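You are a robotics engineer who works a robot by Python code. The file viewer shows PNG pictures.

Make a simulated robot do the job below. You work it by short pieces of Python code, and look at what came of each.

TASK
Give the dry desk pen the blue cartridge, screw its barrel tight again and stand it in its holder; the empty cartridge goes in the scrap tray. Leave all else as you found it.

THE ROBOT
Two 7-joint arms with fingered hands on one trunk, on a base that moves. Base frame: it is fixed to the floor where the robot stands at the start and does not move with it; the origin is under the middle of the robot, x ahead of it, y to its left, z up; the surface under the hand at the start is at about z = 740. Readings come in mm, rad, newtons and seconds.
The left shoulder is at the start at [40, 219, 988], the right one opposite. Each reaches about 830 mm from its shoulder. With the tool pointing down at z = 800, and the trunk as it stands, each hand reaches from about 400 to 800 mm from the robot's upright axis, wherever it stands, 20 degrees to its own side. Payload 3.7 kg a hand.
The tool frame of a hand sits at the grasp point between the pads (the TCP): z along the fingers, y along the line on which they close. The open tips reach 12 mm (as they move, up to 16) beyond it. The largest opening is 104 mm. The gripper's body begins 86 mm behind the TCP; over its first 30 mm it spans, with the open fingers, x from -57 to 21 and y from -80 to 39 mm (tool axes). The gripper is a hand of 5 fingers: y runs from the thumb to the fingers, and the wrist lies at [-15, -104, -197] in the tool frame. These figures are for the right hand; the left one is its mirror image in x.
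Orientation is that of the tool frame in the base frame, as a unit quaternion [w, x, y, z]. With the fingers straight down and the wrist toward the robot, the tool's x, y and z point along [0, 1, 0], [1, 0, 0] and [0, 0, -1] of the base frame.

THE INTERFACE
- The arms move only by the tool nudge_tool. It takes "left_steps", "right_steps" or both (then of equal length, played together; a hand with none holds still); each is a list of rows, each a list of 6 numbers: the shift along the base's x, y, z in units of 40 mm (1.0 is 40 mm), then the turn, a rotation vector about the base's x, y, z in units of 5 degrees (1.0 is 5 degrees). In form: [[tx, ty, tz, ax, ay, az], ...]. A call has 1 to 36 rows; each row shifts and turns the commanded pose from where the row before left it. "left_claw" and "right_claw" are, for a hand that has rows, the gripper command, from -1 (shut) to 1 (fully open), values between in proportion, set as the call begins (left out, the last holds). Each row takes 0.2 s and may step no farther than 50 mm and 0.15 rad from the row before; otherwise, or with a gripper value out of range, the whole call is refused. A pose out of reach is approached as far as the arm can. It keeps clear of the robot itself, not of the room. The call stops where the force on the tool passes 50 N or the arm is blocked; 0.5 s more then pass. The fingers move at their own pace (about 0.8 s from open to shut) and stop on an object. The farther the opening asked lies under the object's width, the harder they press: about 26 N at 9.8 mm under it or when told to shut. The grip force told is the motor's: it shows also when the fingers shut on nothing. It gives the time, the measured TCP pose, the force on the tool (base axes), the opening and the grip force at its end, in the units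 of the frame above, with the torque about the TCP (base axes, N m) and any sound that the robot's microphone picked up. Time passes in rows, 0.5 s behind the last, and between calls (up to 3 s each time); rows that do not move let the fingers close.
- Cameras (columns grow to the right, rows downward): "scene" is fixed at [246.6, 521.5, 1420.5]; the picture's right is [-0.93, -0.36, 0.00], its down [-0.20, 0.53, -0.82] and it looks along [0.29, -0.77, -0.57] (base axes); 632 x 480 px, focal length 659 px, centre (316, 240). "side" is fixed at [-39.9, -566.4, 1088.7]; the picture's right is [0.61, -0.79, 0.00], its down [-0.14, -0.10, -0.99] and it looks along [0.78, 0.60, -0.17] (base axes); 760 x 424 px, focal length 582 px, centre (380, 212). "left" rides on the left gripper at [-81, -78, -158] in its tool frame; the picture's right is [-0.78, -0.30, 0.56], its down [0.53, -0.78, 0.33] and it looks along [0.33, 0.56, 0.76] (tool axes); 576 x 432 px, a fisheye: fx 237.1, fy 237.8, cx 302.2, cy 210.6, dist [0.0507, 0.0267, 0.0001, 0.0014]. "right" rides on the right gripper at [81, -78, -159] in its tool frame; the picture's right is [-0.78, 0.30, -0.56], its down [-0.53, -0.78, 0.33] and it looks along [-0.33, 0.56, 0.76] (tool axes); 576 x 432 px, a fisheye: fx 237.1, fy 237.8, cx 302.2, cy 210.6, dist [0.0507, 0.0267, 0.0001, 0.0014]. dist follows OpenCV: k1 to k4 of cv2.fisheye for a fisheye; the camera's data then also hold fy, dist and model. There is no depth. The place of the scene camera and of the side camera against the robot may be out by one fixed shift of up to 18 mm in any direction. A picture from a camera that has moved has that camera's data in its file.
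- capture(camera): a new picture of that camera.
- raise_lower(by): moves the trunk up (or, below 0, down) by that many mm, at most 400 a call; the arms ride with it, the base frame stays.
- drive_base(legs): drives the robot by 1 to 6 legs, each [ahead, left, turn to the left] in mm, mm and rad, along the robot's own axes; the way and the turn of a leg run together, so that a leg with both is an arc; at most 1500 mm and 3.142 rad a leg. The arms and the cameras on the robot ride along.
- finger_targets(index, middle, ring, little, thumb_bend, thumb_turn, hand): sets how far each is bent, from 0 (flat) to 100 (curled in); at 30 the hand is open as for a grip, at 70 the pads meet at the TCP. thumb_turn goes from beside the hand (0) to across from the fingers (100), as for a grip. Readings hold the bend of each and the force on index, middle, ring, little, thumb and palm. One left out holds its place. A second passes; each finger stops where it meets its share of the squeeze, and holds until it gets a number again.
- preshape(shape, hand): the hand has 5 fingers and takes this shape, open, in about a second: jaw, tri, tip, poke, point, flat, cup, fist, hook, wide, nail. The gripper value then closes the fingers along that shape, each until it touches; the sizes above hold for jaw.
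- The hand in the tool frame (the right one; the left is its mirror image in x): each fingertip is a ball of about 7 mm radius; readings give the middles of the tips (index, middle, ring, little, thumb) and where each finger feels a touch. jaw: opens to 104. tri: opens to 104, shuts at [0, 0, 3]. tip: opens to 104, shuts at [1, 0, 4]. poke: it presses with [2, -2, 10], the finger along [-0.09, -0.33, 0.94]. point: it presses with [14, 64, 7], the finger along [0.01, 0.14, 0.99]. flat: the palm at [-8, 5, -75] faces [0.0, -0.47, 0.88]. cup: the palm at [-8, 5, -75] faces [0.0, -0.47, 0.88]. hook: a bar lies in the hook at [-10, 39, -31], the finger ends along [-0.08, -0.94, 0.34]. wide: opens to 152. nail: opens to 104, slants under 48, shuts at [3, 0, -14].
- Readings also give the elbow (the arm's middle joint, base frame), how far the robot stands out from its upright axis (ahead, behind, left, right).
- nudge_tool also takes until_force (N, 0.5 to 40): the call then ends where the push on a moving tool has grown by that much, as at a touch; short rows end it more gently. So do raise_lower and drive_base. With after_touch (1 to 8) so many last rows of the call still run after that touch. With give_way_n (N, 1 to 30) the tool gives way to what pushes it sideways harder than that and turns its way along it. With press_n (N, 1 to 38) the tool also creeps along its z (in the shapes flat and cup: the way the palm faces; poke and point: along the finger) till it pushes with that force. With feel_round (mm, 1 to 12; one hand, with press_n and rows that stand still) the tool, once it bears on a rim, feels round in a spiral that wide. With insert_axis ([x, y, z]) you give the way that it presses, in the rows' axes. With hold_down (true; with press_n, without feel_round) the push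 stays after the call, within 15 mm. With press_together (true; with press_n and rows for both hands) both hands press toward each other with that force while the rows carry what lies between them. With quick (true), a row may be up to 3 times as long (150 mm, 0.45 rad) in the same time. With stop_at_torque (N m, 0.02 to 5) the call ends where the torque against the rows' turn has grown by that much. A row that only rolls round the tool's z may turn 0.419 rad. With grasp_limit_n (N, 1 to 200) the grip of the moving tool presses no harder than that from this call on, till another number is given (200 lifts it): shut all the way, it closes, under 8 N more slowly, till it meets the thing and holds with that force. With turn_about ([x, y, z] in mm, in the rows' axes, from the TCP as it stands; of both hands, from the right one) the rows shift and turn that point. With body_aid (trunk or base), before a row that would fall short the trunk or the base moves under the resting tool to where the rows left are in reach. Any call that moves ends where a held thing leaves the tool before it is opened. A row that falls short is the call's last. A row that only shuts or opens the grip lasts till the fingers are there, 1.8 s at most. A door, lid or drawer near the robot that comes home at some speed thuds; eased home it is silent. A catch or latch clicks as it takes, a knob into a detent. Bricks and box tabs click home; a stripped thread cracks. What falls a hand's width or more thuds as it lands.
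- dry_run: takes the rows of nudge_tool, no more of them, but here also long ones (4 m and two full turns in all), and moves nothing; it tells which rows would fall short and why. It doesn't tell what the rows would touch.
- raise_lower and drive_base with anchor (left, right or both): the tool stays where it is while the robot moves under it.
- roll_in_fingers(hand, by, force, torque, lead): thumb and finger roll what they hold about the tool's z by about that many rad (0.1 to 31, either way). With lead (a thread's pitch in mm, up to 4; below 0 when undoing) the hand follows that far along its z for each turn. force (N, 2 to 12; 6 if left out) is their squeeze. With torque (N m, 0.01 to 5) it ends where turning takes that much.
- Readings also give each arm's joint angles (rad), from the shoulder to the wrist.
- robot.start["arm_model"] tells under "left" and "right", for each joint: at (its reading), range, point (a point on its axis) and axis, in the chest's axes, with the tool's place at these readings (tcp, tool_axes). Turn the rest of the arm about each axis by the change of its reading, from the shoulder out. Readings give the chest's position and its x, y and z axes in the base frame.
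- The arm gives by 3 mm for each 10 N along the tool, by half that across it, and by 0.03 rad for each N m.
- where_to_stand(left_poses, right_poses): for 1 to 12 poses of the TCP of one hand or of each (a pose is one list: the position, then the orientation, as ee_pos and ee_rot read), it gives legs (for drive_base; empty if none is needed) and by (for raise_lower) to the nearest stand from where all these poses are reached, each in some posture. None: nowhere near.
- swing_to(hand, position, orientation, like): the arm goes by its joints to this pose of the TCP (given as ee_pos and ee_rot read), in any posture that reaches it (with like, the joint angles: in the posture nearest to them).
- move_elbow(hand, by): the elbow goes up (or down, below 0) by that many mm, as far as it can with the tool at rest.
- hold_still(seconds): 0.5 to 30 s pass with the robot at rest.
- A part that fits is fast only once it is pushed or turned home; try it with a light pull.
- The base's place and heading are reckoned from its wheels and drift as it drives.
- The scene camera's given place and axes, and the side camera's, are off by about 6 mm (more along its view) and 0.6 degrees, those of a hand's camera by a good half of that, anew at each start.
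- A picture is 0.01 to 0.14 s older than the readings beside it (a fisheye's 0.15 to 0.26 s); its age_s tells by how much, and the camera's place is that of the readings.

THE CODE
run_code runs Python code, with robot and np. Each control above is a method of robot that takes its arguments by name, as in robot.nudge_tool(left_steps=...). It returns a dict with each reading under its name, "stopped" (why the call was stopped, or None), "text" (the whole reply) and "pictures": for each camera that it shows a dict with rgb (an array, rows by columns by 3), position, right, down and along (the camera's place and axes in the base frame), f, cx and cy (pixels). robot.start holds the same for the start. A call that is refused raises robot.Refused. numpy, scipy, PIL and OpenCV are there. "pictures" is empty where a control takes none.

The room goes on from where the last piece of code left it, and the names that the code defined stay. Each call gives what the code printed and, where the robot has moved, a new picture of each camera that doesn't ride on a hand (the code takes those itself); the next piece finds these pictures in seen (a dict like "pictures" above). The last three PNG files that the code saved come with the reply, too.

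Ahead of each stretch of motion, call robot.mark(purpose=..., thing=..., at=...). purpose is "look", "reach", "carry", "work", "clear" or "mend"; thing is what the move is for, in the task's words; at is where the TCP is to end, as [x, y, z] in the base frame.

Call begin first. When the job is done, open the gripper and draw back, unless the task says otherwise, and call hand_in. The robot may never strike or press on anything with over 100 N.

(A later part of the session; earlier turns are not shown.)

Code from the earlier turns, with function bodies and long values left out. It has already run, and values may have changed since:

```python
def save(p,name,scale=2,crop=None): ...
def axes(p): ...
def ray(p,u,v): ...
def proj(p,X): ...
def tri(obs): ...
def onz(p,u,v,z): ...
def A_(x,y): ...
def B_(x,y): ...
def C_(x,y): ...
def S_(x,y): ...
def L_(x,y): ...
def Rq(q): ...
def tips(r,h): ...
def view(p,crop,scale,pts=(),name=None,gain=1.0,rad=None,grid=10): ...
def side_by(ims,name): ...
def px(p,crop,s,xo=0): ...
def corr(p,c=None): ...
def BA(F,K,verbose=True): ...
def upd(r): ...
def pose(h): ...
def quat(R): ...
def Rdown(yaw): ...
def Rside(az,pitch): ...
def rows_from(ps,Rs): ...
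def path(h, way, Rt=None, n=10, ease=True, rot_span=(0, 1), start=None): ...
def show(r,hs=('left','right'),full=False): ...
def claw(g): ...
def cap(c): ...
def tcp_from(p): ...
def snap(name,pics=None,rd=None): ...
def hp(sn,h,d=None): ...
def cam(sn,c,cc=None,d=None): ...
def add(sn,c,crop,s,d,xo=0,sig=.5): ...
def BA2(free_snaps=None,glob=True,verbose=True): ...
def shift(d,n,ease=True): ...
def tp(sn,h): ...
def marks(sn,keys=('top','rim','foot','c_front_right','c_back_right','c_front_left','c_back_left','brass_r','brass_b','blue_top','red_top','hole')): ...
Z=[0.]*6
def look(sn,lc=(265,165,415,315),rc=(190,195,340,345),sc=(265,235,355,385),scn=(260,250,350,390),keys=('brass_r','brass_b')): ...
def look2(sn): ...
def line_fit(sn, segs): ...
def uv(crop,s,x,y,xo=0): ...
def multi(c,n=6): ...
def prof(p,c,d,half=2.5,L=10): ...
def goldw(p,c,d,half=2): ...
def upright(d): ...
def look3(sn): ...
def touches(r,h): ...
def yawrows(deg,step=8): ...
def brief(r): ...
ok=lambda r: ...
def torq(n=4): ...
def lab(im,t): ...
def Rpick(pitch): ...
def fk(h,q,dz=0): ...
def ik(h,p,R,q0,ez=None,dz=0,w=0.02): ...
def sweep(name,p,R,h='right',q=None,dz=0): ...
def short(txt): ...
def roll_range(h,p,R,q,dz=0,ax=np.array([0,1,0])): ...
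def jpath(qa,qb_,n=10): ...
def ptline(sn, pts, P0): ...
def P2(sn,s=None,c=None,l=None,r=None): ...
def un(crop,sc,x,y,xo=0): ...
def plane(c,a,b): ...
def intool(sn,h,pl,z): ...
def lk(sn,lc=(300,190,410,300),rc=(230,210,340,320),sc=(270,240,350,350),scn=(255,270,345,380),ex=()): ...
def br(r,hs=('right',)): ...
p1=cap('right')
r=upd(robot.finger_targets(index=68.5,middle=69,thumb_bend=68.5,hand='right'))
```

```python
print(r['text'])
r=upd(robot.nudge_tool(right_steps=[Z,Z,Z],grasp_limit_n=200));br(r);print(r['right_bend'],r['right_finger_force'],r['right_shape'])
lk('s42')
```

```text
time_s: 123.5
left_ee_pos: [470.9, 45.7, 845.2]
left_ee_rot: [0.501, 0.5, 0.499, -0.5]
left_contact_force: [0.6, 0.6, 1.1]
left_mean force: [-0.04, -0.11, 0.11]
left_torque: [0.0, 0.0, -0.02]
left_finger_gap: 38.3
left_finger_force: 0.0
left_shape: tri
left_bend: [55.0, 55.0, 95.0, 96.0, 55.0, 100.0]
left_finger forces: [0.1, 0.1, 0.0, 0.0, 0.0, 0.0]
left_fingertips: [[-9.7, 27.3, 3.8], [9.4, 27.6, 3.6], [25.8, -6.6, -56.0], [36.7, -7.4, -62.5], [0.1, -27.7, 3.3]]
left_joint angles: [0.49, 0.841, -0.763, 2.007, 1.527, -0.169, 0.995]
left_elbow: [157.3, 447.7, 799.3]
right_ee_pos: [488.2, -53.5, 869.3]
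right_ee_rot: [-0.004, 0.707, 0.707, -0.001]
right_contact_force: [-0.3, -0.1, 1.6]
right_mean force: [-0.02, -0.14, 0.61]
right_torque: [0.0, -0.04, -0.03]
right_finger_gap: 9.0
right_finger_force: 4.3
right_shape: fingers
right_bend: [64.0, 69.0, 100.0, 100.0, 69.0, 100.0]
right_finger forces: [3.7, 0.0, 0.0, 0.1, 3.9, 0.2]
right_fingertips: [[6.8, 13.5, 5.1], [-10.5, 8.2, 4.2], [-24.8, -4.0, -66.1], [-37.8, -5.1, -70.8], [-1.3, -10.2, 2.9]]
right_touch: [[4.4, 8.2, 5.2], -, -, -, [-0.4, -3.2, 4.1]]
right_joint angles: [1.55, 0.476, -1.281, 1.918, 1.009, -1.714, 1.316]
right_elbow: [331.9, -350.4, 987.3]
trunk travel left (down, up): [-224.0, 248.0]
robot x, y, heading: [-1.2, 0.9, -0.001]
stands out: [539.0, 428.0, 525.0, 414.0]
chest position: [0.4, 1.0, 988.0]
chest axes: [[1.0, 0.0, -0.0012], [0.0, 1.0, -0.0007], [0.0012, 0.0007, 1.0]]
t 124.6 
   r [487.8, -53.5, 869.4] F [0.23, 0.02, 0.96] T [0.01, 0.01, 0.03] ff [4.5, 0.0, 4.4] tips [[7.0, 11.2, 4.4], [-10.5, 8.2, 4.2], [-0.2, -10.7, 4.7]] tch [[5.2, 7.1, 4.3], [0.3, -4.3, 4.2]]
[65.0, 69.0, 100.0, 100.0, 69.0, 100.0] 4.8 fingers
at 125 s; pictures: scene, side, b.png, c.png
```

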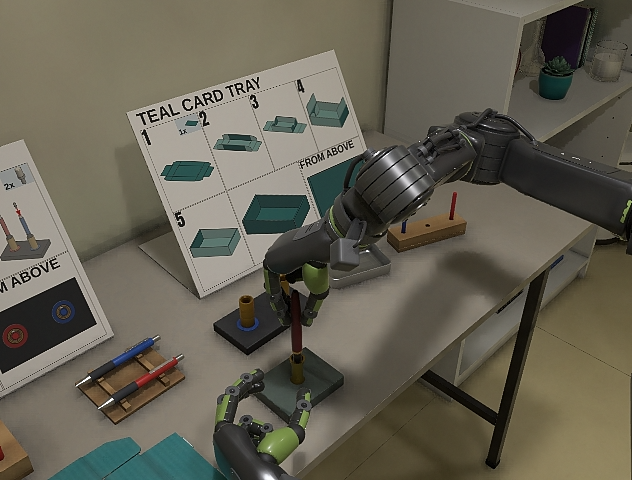

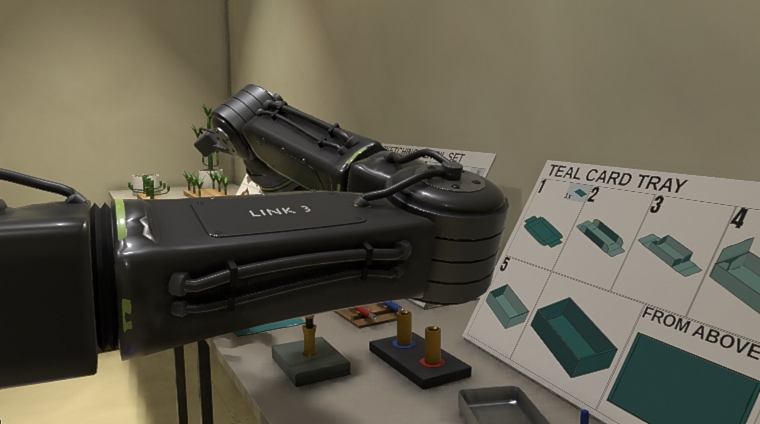

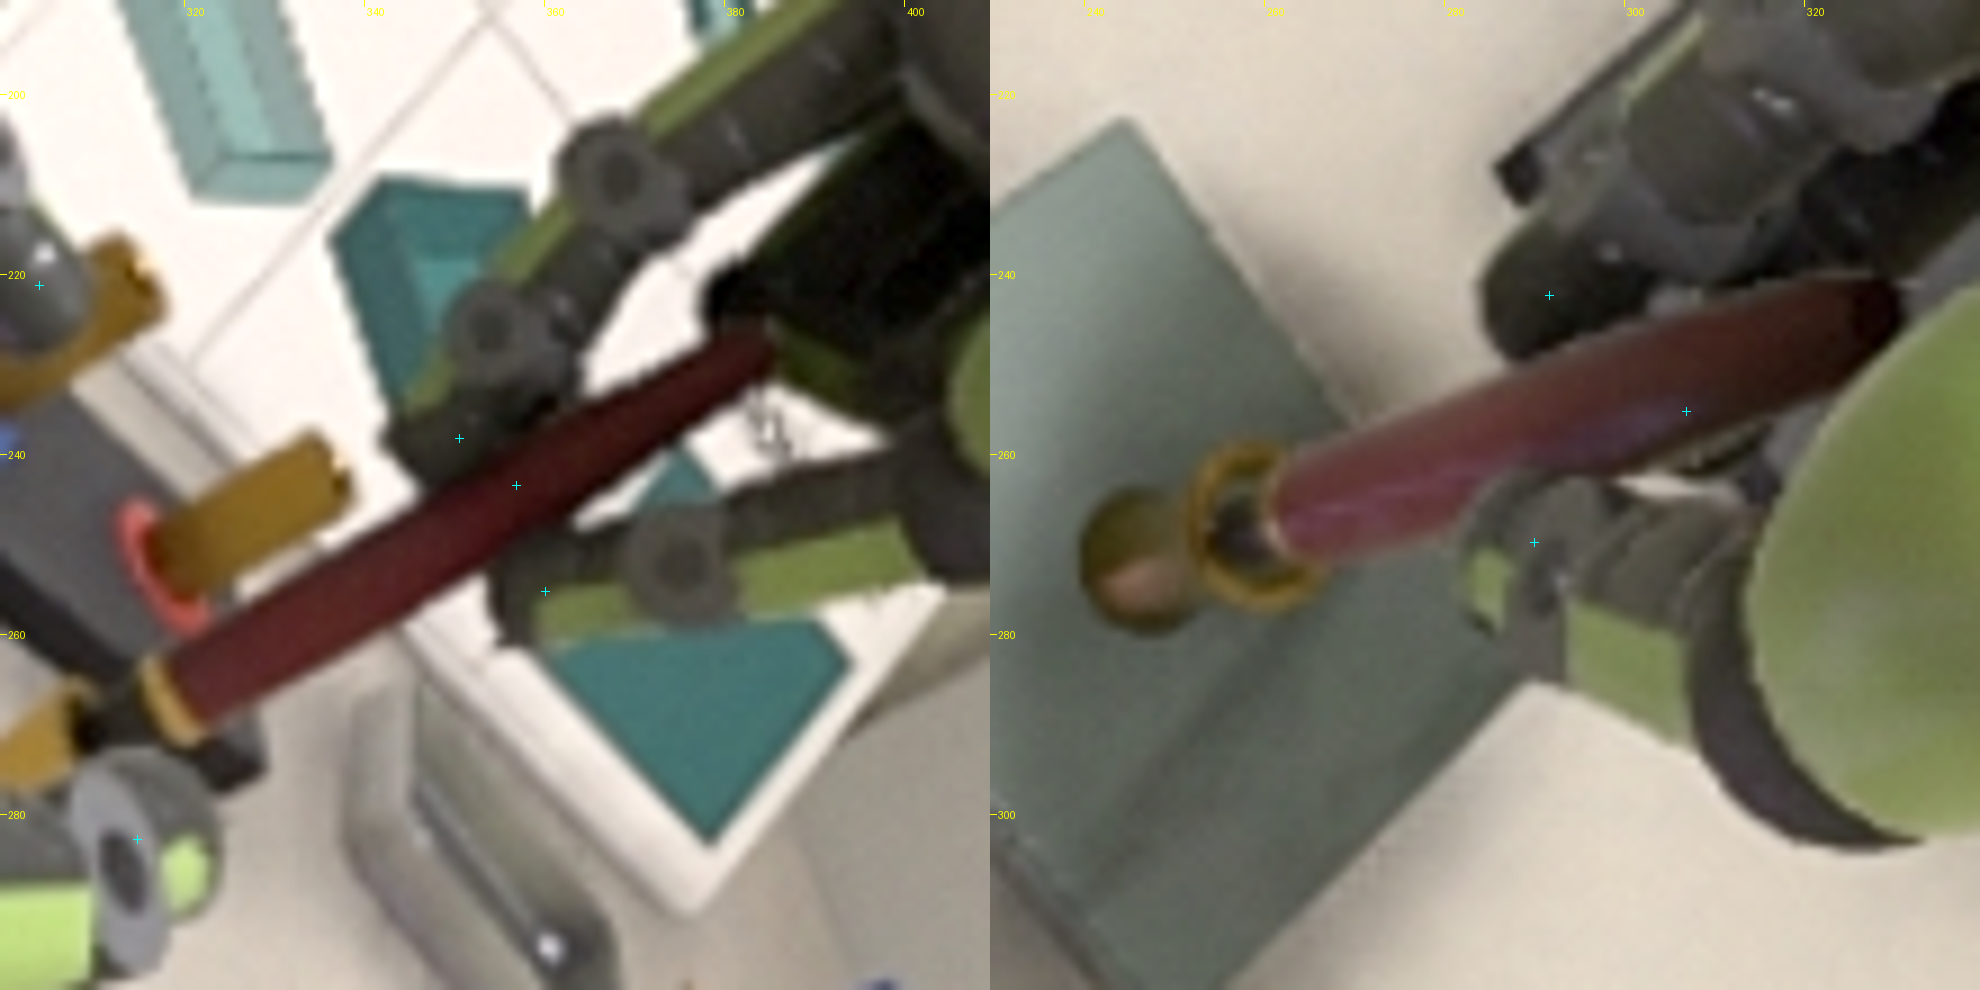

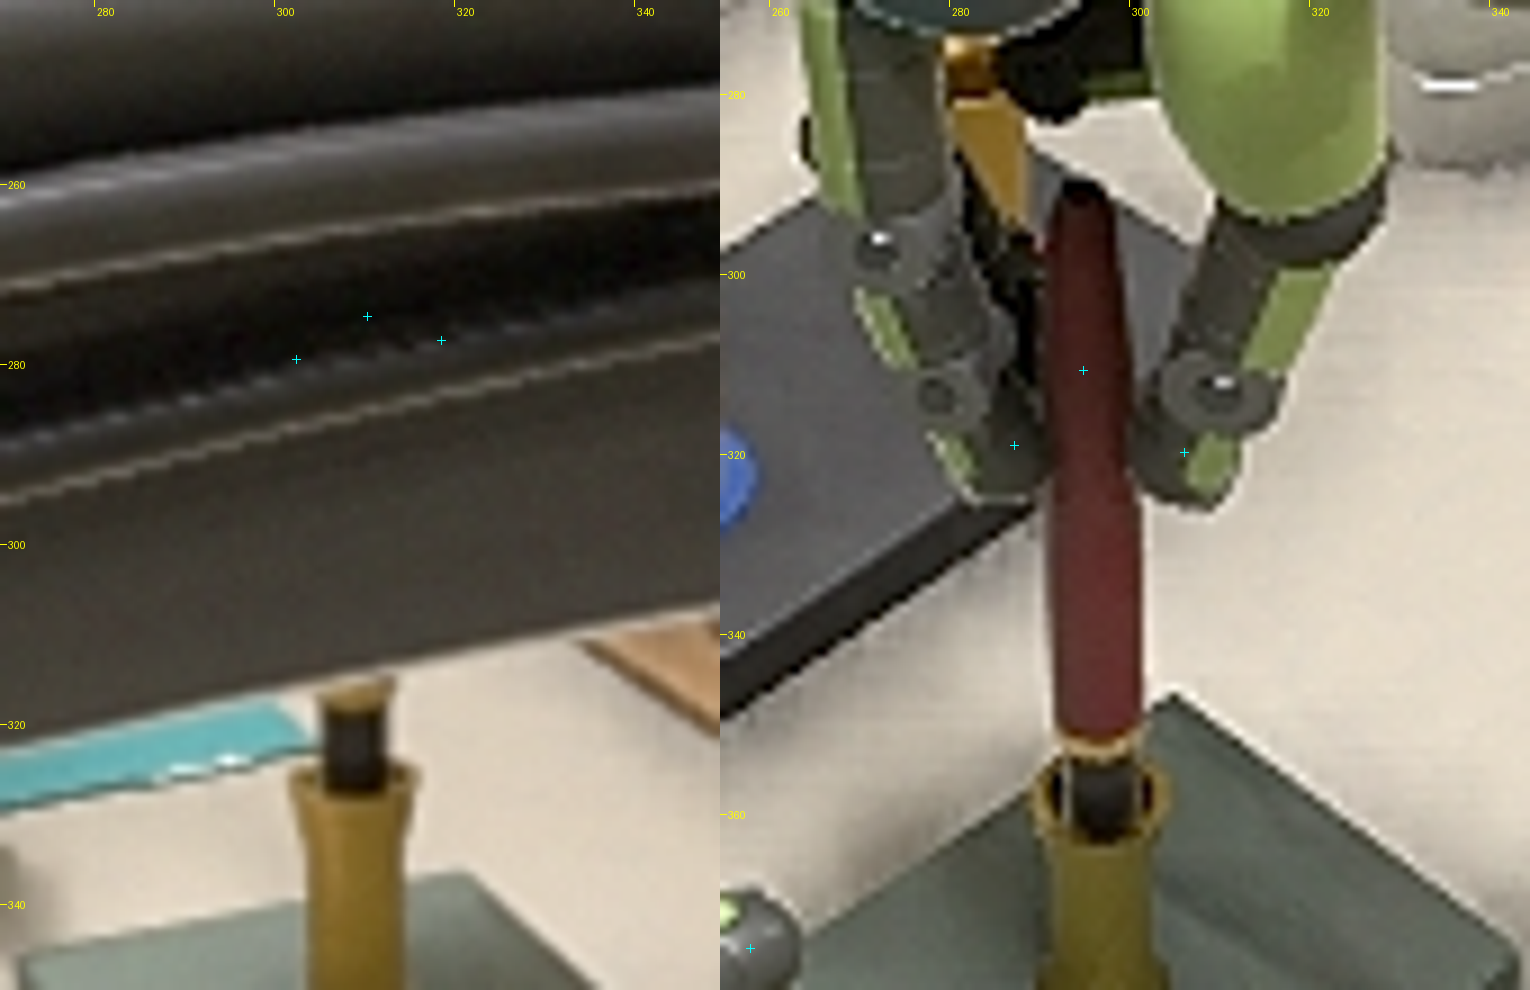

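```python
robot.mark(purpose='mend',thing='barrel of the desk pen',at=[488,-51,869])
def bf(r,h='right'):
    br(r,(h,));print('     bend',r[h+'_bend'],r[h+'_finger_force'])
r=upd(robot.finger_targets(index=64,middle=65,thumb_bend=63,hand='right'));bf(r)
r=upd(robot.nudge_tool(right_steps=shift([0,2.2,0],2)));bf(r)
r=upd(robot.finger_targets(index=68,middle=68,thumb_bend=67,hand='right'));bf(r)
```

```text
t 125.7 
   r [487.9, -53.6, 868.7] F [-0.02, 0.0, 0.35] T [0.0, -0.03, 0.01] ff [0.1, 0.0, 0.0] tips [[6.2, 16.1, 5.3], [-11.1, 14.1, 4.0], [-0.4, -17.1, 2.8]] tch []
     bend [63.0, 65.0, 100.0, 100.0, 64.0, 100.0] 0.1
t 126.4 
   r [488.2, -50.6, 869.1] F [-0.1, -0.1, 0.0] T [-0.01, 0.01, 0.02] ff [0.1, 0.0, 0.1] tips [[5.7, 14.8, 3.7], [-11.1, 14.1, 4.0], [-0.4, -17.1, 2.8]] tch []
     bend [64.0, 65.0, 100.0, 100.0, 64.0, 100.0] 0.0
t 127.6 
   r [488.2, -50.8, 869.1] F [0.03, 0.11, 0.29] T [-0.01, -0.01, -0.01] ff [2.3, 1.3, 3.2] tips [[6.7, 9.7, 2.8], [-10.7, 10.1, 4.2], [-0.9, -10.8, 2.7]] tch [[2.7, 6.4, 3.6], [-7.2, 6.4, 5.0], [-2.0, -5.2, 3.1]]
     bend [68.0, 68.0, 100.0, 100.0, 67.0, 100.0] 3.5
at 128 s; pictures: scene, side
```

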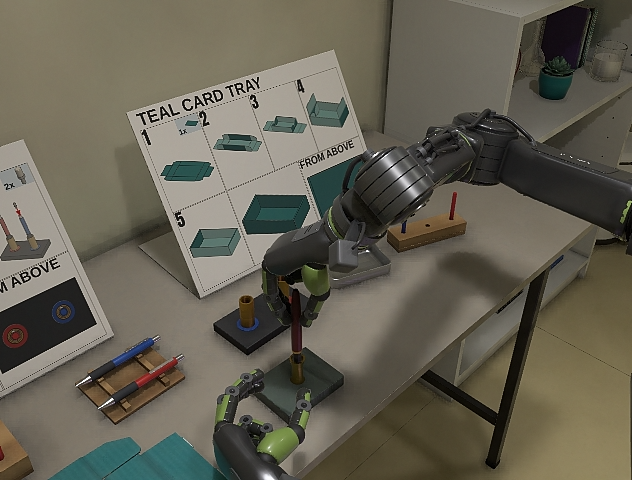

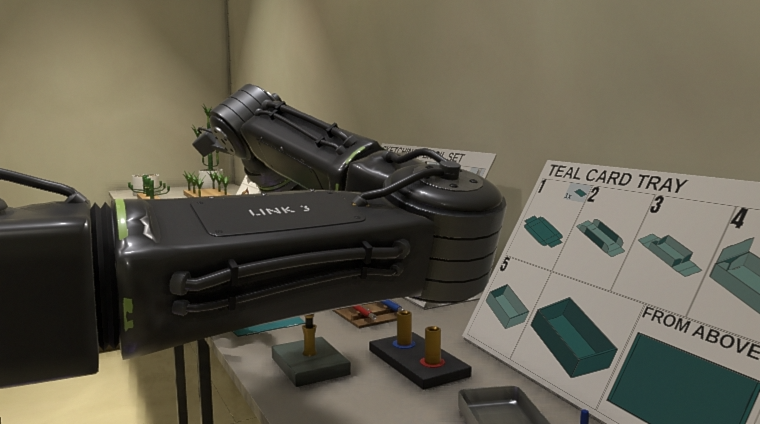

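```python
robot.mark(purpose='reach',thing='barrel of the desk pen',at=[488,-51,869])
r=upd(robot.finger_targets(index=70,middle=70,thumb_bend=69,hand='right'));bf(r)
```

```text
t 128.9 
   r [488.2, -50.7, 868.9] F [-0.05, 0.12, 1.05] T [0.01, -0.04, -0.01] ff [0.1, 2.2, 2.2] tips [[7.1, 14.0, 5.4], [-10.7, 10.1, 4.2], [-0.8, -10.1, 2.4]] tch [[-7.0, 5.8, 4.6], [-0.9, -4.5, 2.1]]
     bend [62.0, 68.0, 100.0, 100.0, 66.0, 100.0] 1.8
at 129 s; pictures: scene, side
```

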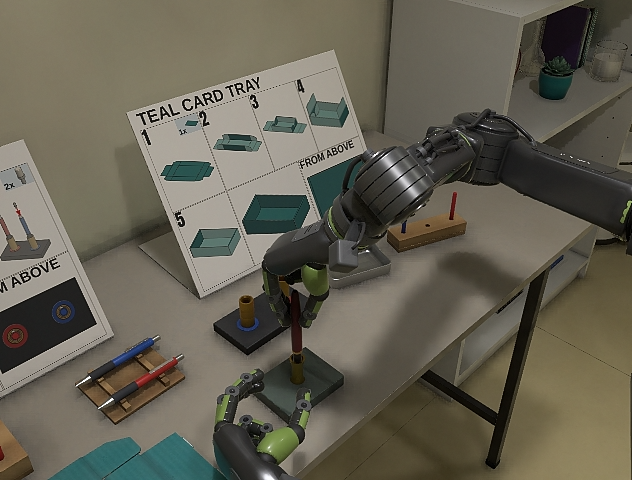

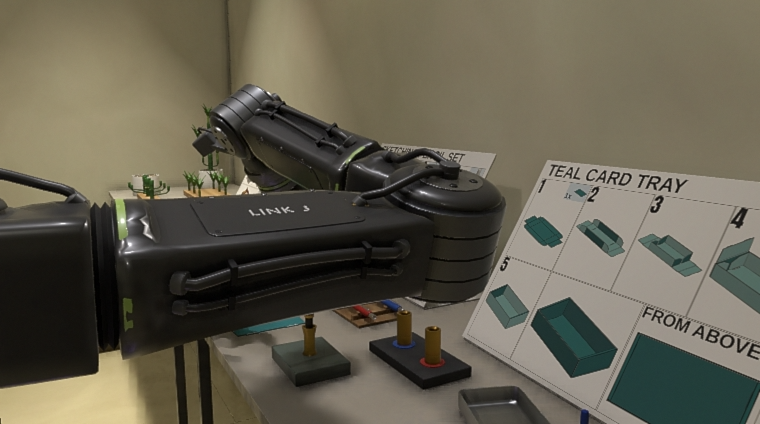

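```python
for i in range(3):
    r=upd(robot.hold_still(seconds=0.5));bf(r)
```

```text
t 130.7 
   r [488.2, -50.6, 869.1] F [-0.04, 0.62, 0.2] T [0.02, -0.03, -0.01] ff [6.1, 4.1, 6.6] tips [[5.4, 6.1, 4.6], [-10.9, 7.1, 3.5], [-3.4, -13.6, 2.5]] tch [[2.3, 3.6, 3.5], [-7.8, 2.7, 4.0], [-2.8, -7.9, 1.7]]
     bend [70.0, 70.0, 100.0, 100.0, 65.0, 100.0] 8.5
t 131.2 
   r [488.2, -50.7, 869.1] F [0.19, 0.41, -0.13] T [-0.01, -0.05, -0.02] ff [6.0, 4.2, 6.6] tips [[5.4, 6.1, 4.6], [-10.9, 7.1, 3.5], [-3.4, -13.6, 2.5]] tch [[2.2, 3.1, 4.2], [-8.6, 3.0, 3.1], [-3.5, -8.0, 1.9]]
     bend [70.0, 70.0, 100.0, 100.0, 65.0, 100.0] 8.7
t 131.7 
   r [488.2, -50.7, 869.1] F [0.35, 0.7, -0.54] T [0.02, -0.01, 0.02] ff [6.1, 4.2, 6.7] tips [[5.4, 6.1, 4.6], [-10.9, 7.1, 3.5], [-3.4, -13.6, 2.5]] tch [[1.7, 2.7, 4.1], [-7.7, 2.7, 3.0], [-3.0, -8.0, 2.3]]
     bend [70.0, 70.0, 100.0, 100.0, 65.0, 100.0] 8.7
at 132 s; pictures: scene, side
```

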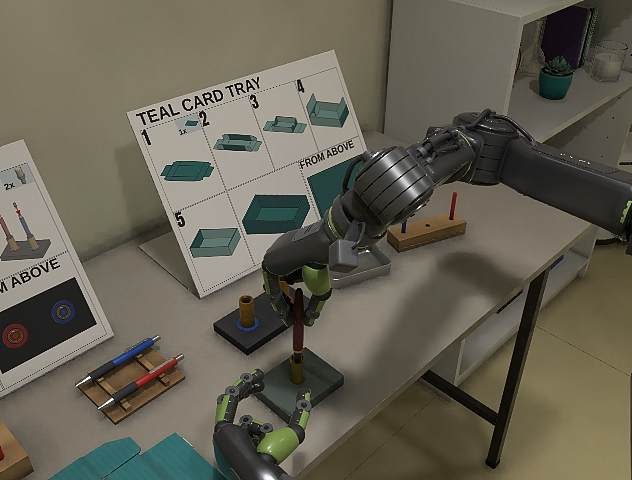

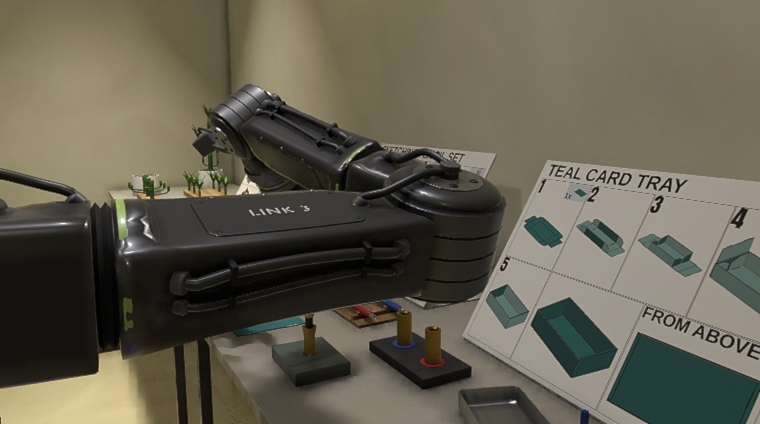

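```python
r=upd(robot.finger_targets(thumb_bend=72,hand='right'));bf(r)
r=upd(robot.hold_still(seconds=0.5));bf(r)
lk('s43')
```

```text
t 132.5 
   r [488.1, -52.1, 869.4] F [-0.04, 0.15, 0.59] T [0.03, -0.02, 0.02] ff [4.7, 4.7, 7.6] tips [[7.3, 10.9, 4.9], [-10.7, 10.7, 6.1], [0.4, -9.2, 3.9]] tch [[4.1, 6.5, 4.6], [-7.0, 5.8, 6.1], [-1.4, -3.5, 4.2]]
     bend [65.0, 67.0, 100.0, 100.0, 70.0, 100.0] 7.8
t 133.0 
   r [488.0, -52.0, 869.5] F [0.05, 0.14, 1.17] T [0.01, 0.02, 0.0] ff [4.9, 5.0, 8.0] tips [[7.3, 10.9, 4.9], [-10.8, 9.5, 6.1], [-0.5, -8.6, 5.7]] tch [[4.4, 5.8, 5.6], [-7.7, 7.0, 5.7], [-1.3, -4.4, 5.0]]
     bend [65.0, 67.0, 100.0, 100.0, 70.0, 100.0] 9.1
at 133 s; pictures: scene, side, b.png, c.png
```

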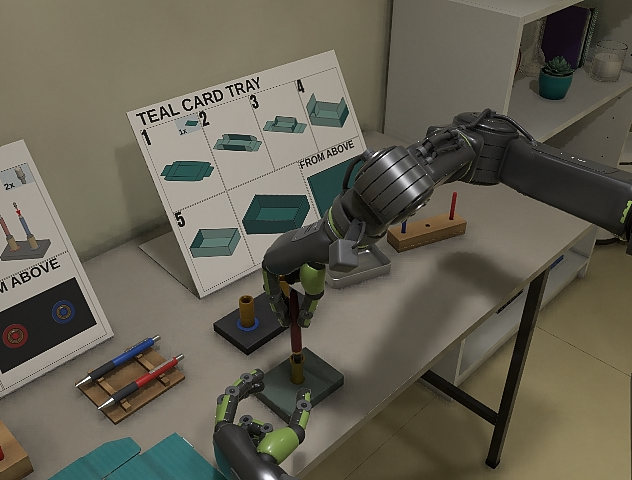

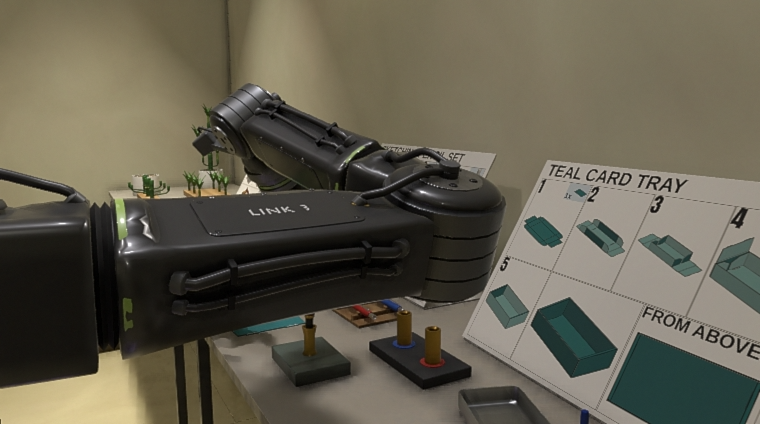

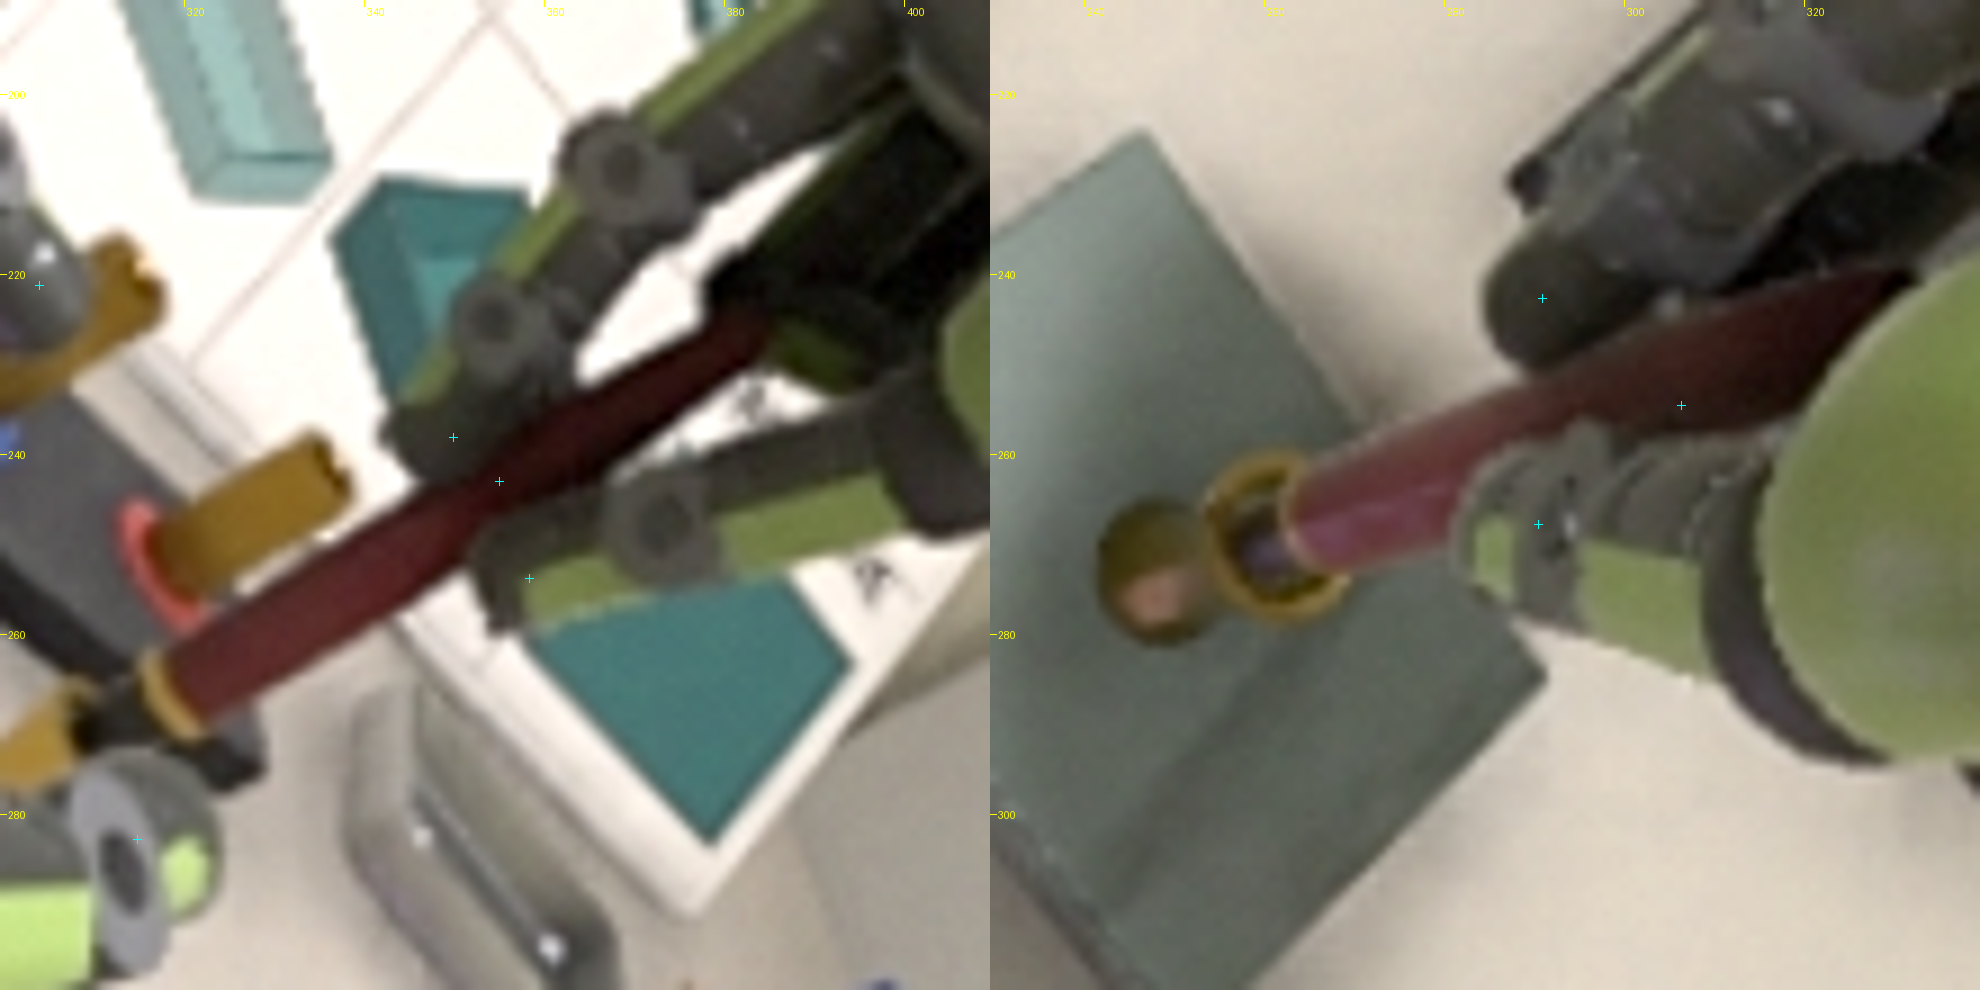

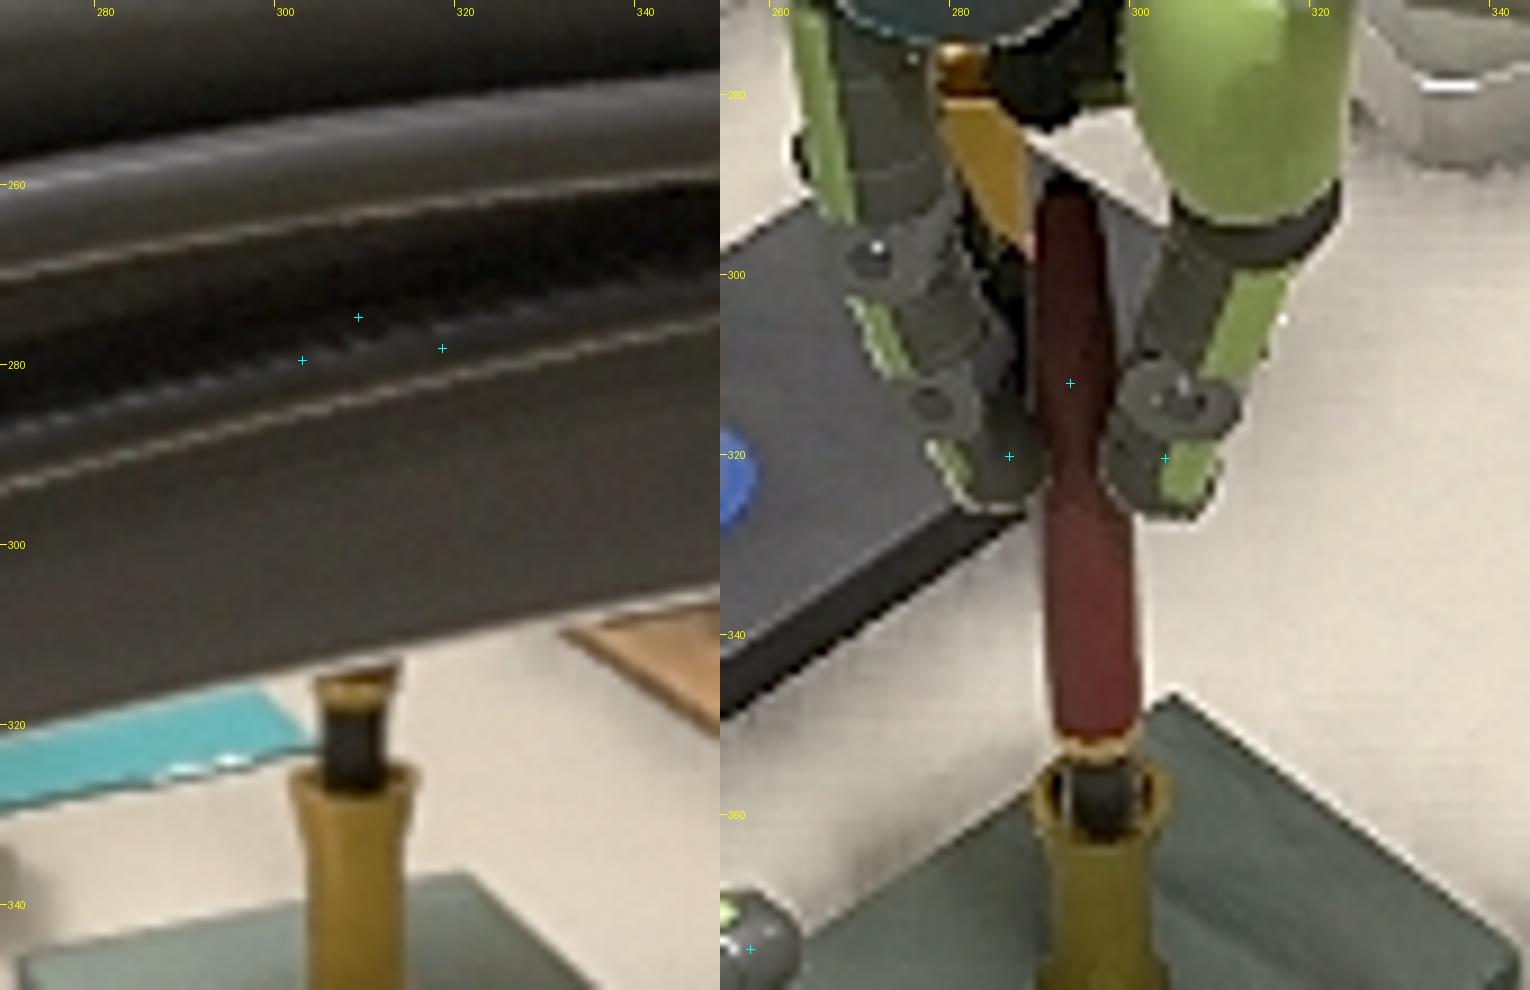

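```python
for s in(1,-1):
    rows=[[0,0,1,0,0,0]]+[[0,0,0,0,0,3*s]]*20
    print(robot.dry_run(right_steps=rows)['text'][:700]);print()
```

```text
right hand would fall short: row 13, 14, 15, 16, 17, 18, 19, 20, 21 (row 13: joint 5, 6 at its end (1 is at the shoulder); short by 2.0 mm and 0.14 rad; another posture of the arm reaches the last pose; with body_aid the robot looks for a place from which the rows are in reach)
right fingertips at the last pose, as now bent (base frame): [[501.0, -57.0, 904.0], [485.0, -64.0, 903.0], [466.0, -60.0, 975.0], [454.0, -65.0, 980.0], [485.0, -43.0, 904.0]]

right hand would fall short: row 10, 11, 12, 13, 14, 15, 16, 17, 18, 19, 20, 21 (row 10: joint 3, 6 at its end (1 is at the shoulder); short by 1.0 mm and 0.052 rad; another posture of the arm reaches the last pose; with body_aid the robot looks for a place from which the rows are in reach)
right fingertips at the last pose, as now bent (base frame): [[489.0, -38.0, 904.0], [504.0, -49.0, 903.0], [509.0, -67.0, 975.0], [520.0, -75.0, 980.0], [485.0, -59.0, 904.0]]
at 133 s; pictures: scene, side
```

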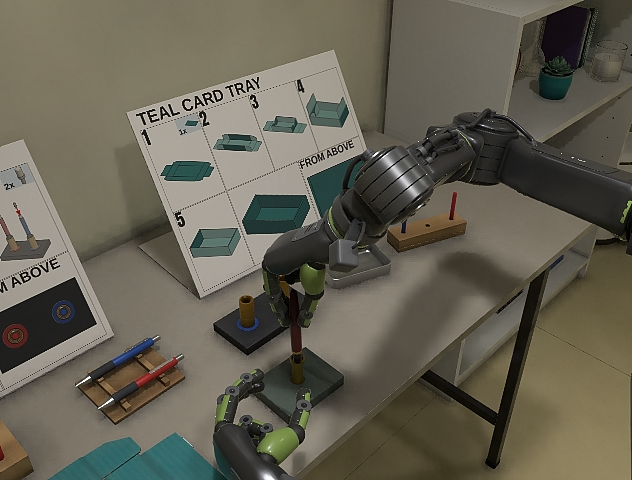

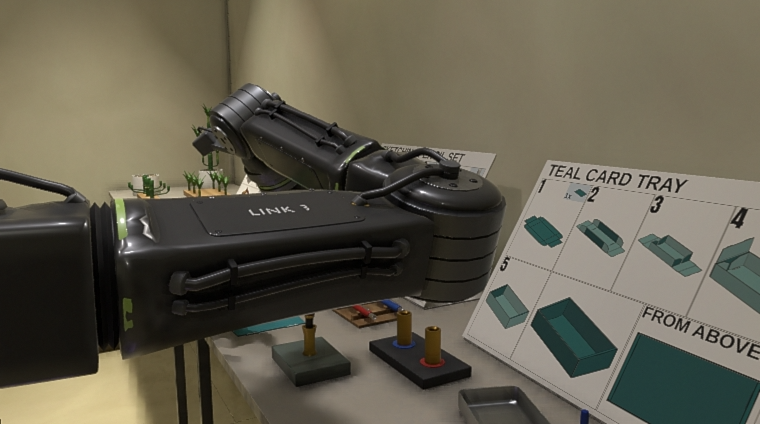

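```python
robot.mark(purpose='reach',thing='barrel of the desk pen',at=[488,-52,869])
r=upd(robot.nudge_tool(right_steps=[Z],right_claw=claw(20),grasp_limit_n=6.5));bf(r);print(r['right_shape'])
if r['right_shape']=='tri':
    r=upd(robot.nudge_tool(right_steps=[Z],right_claw=-1,grasp_limit_n=6.5));bf(r)
    r=upd(robot.hold_still(seconds=0.5));bf(r)
```

```text
t 134.3 
   r [489.9, -51.8, 869.8] F [-0.16, 0.11, 0.93] T [0.02, 0.03, 0.03] ff [0.0, 0.1, 0.0] tips [[8.4, 16.9, 4.1], [-9.2, 18.0, 3.7], [0.0, -19.2, 2.6]] tch []
     bend [62.0, 62.0, 96.0, 97.0, 62.0, 100.0] 0.1
tri
t 135.4 
   r [490.0, -51.8, 869.8] F [0.36, 0.12, 0.24] T [-0.01, 0.0, -0.05] ff [2.0, 2.9, 4.7] tips [[9.1, 7.3, 3.5], [-9.2, 9.3, 4.3], [-0.6, -11.9, 2.5]] tch [[5.1, 5.1, 4.3], [-4.1, 6.0, 4.1], [-1.2, -5.8, 3.6]]
     bend [69.0, 68.0, 96.0, 98.0, 66.0, 100.0] 4.3
t 135.9 
   r [489.8, -51.8, 869.8] F [0.13, 0.24, -0.14] T [0.02, 0.0, 0.0] ff [2.2, 2.6, 4.6] tips [[7.5, 8.6, 4.1], [-9.2, 9.3, 4.3], [-0.6, -11.9, 2.5]] tch [[3.2, 5.1, 3.9], [-4.8, 5.2, 4.1], [-0.1, -6.3, 3.3]]
     bend [69.0, 68.0, 99.0, 100.0, 68.0, 100.0] 5.2
at 136 s; pictures: scene, side
```

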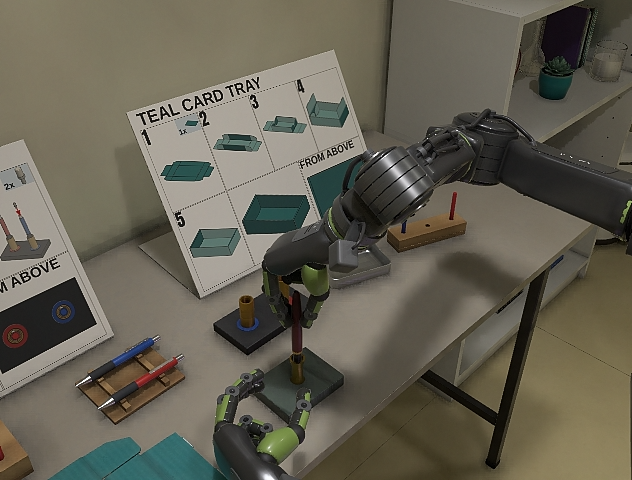

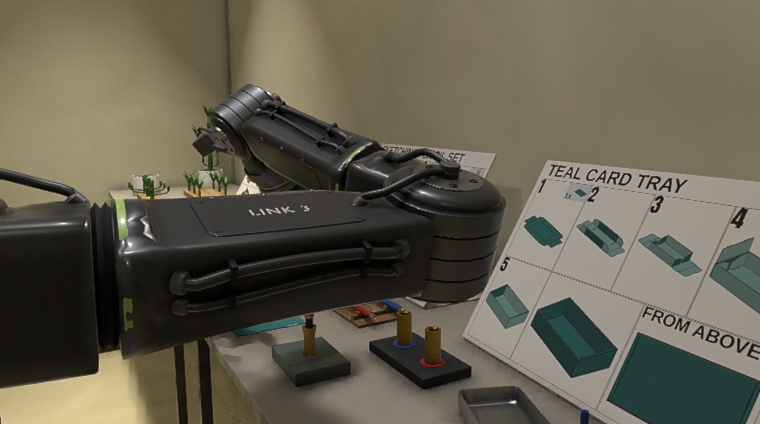

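```python
robot.mark(purpose='reach',thing='grip section of the desk pen',at=[490,-25,836])
RL=Rside(-90,0)
rr=shift([0,0,40],7)+[Z]*2
lr=path('left',[[489.5,-26,836]],RL,9)
r=upd(robot.nudge_tool(left_steps=lr,right_steps=rr,left_claw=claw(28),grasp_limit_n=10));br(r,('left','right'))
lk('s44',lc=(270,190,380,300),rc=(220,210,340,330),sc=(270,230,350,340),scn=(255,255,345,375))
```

```text
t 138.1 
   l [490.7, -26.2, 835.4] F [-0.1, 0.0, 0.9] T [-0.03, 0.04, -0.02] ff [0.0, 0.0, 0.0] tips [[-9.3, 21.1, 3.4], [9.5, 20.3, 4.2], [0.0, -22.0, 2.7]] tch []
   r [489.1, -50.7, 908.4] F [1.0, -0.5, -0.1] T [0.04, 0.0, 0.0] ff [3.6, 4.5, 6.8] tips [[8.5, 8.0, 4.0], [-9.4, 8.8, 5.3], [-0.4, -11.8, 3.5]] tch [[3.3, 4.6, 4.1], [-4.6, 6.5, 3.8], [-1.7, -5.9, 3.4]]
at 138 s; pictures: scene, side, b.png, c.png
```

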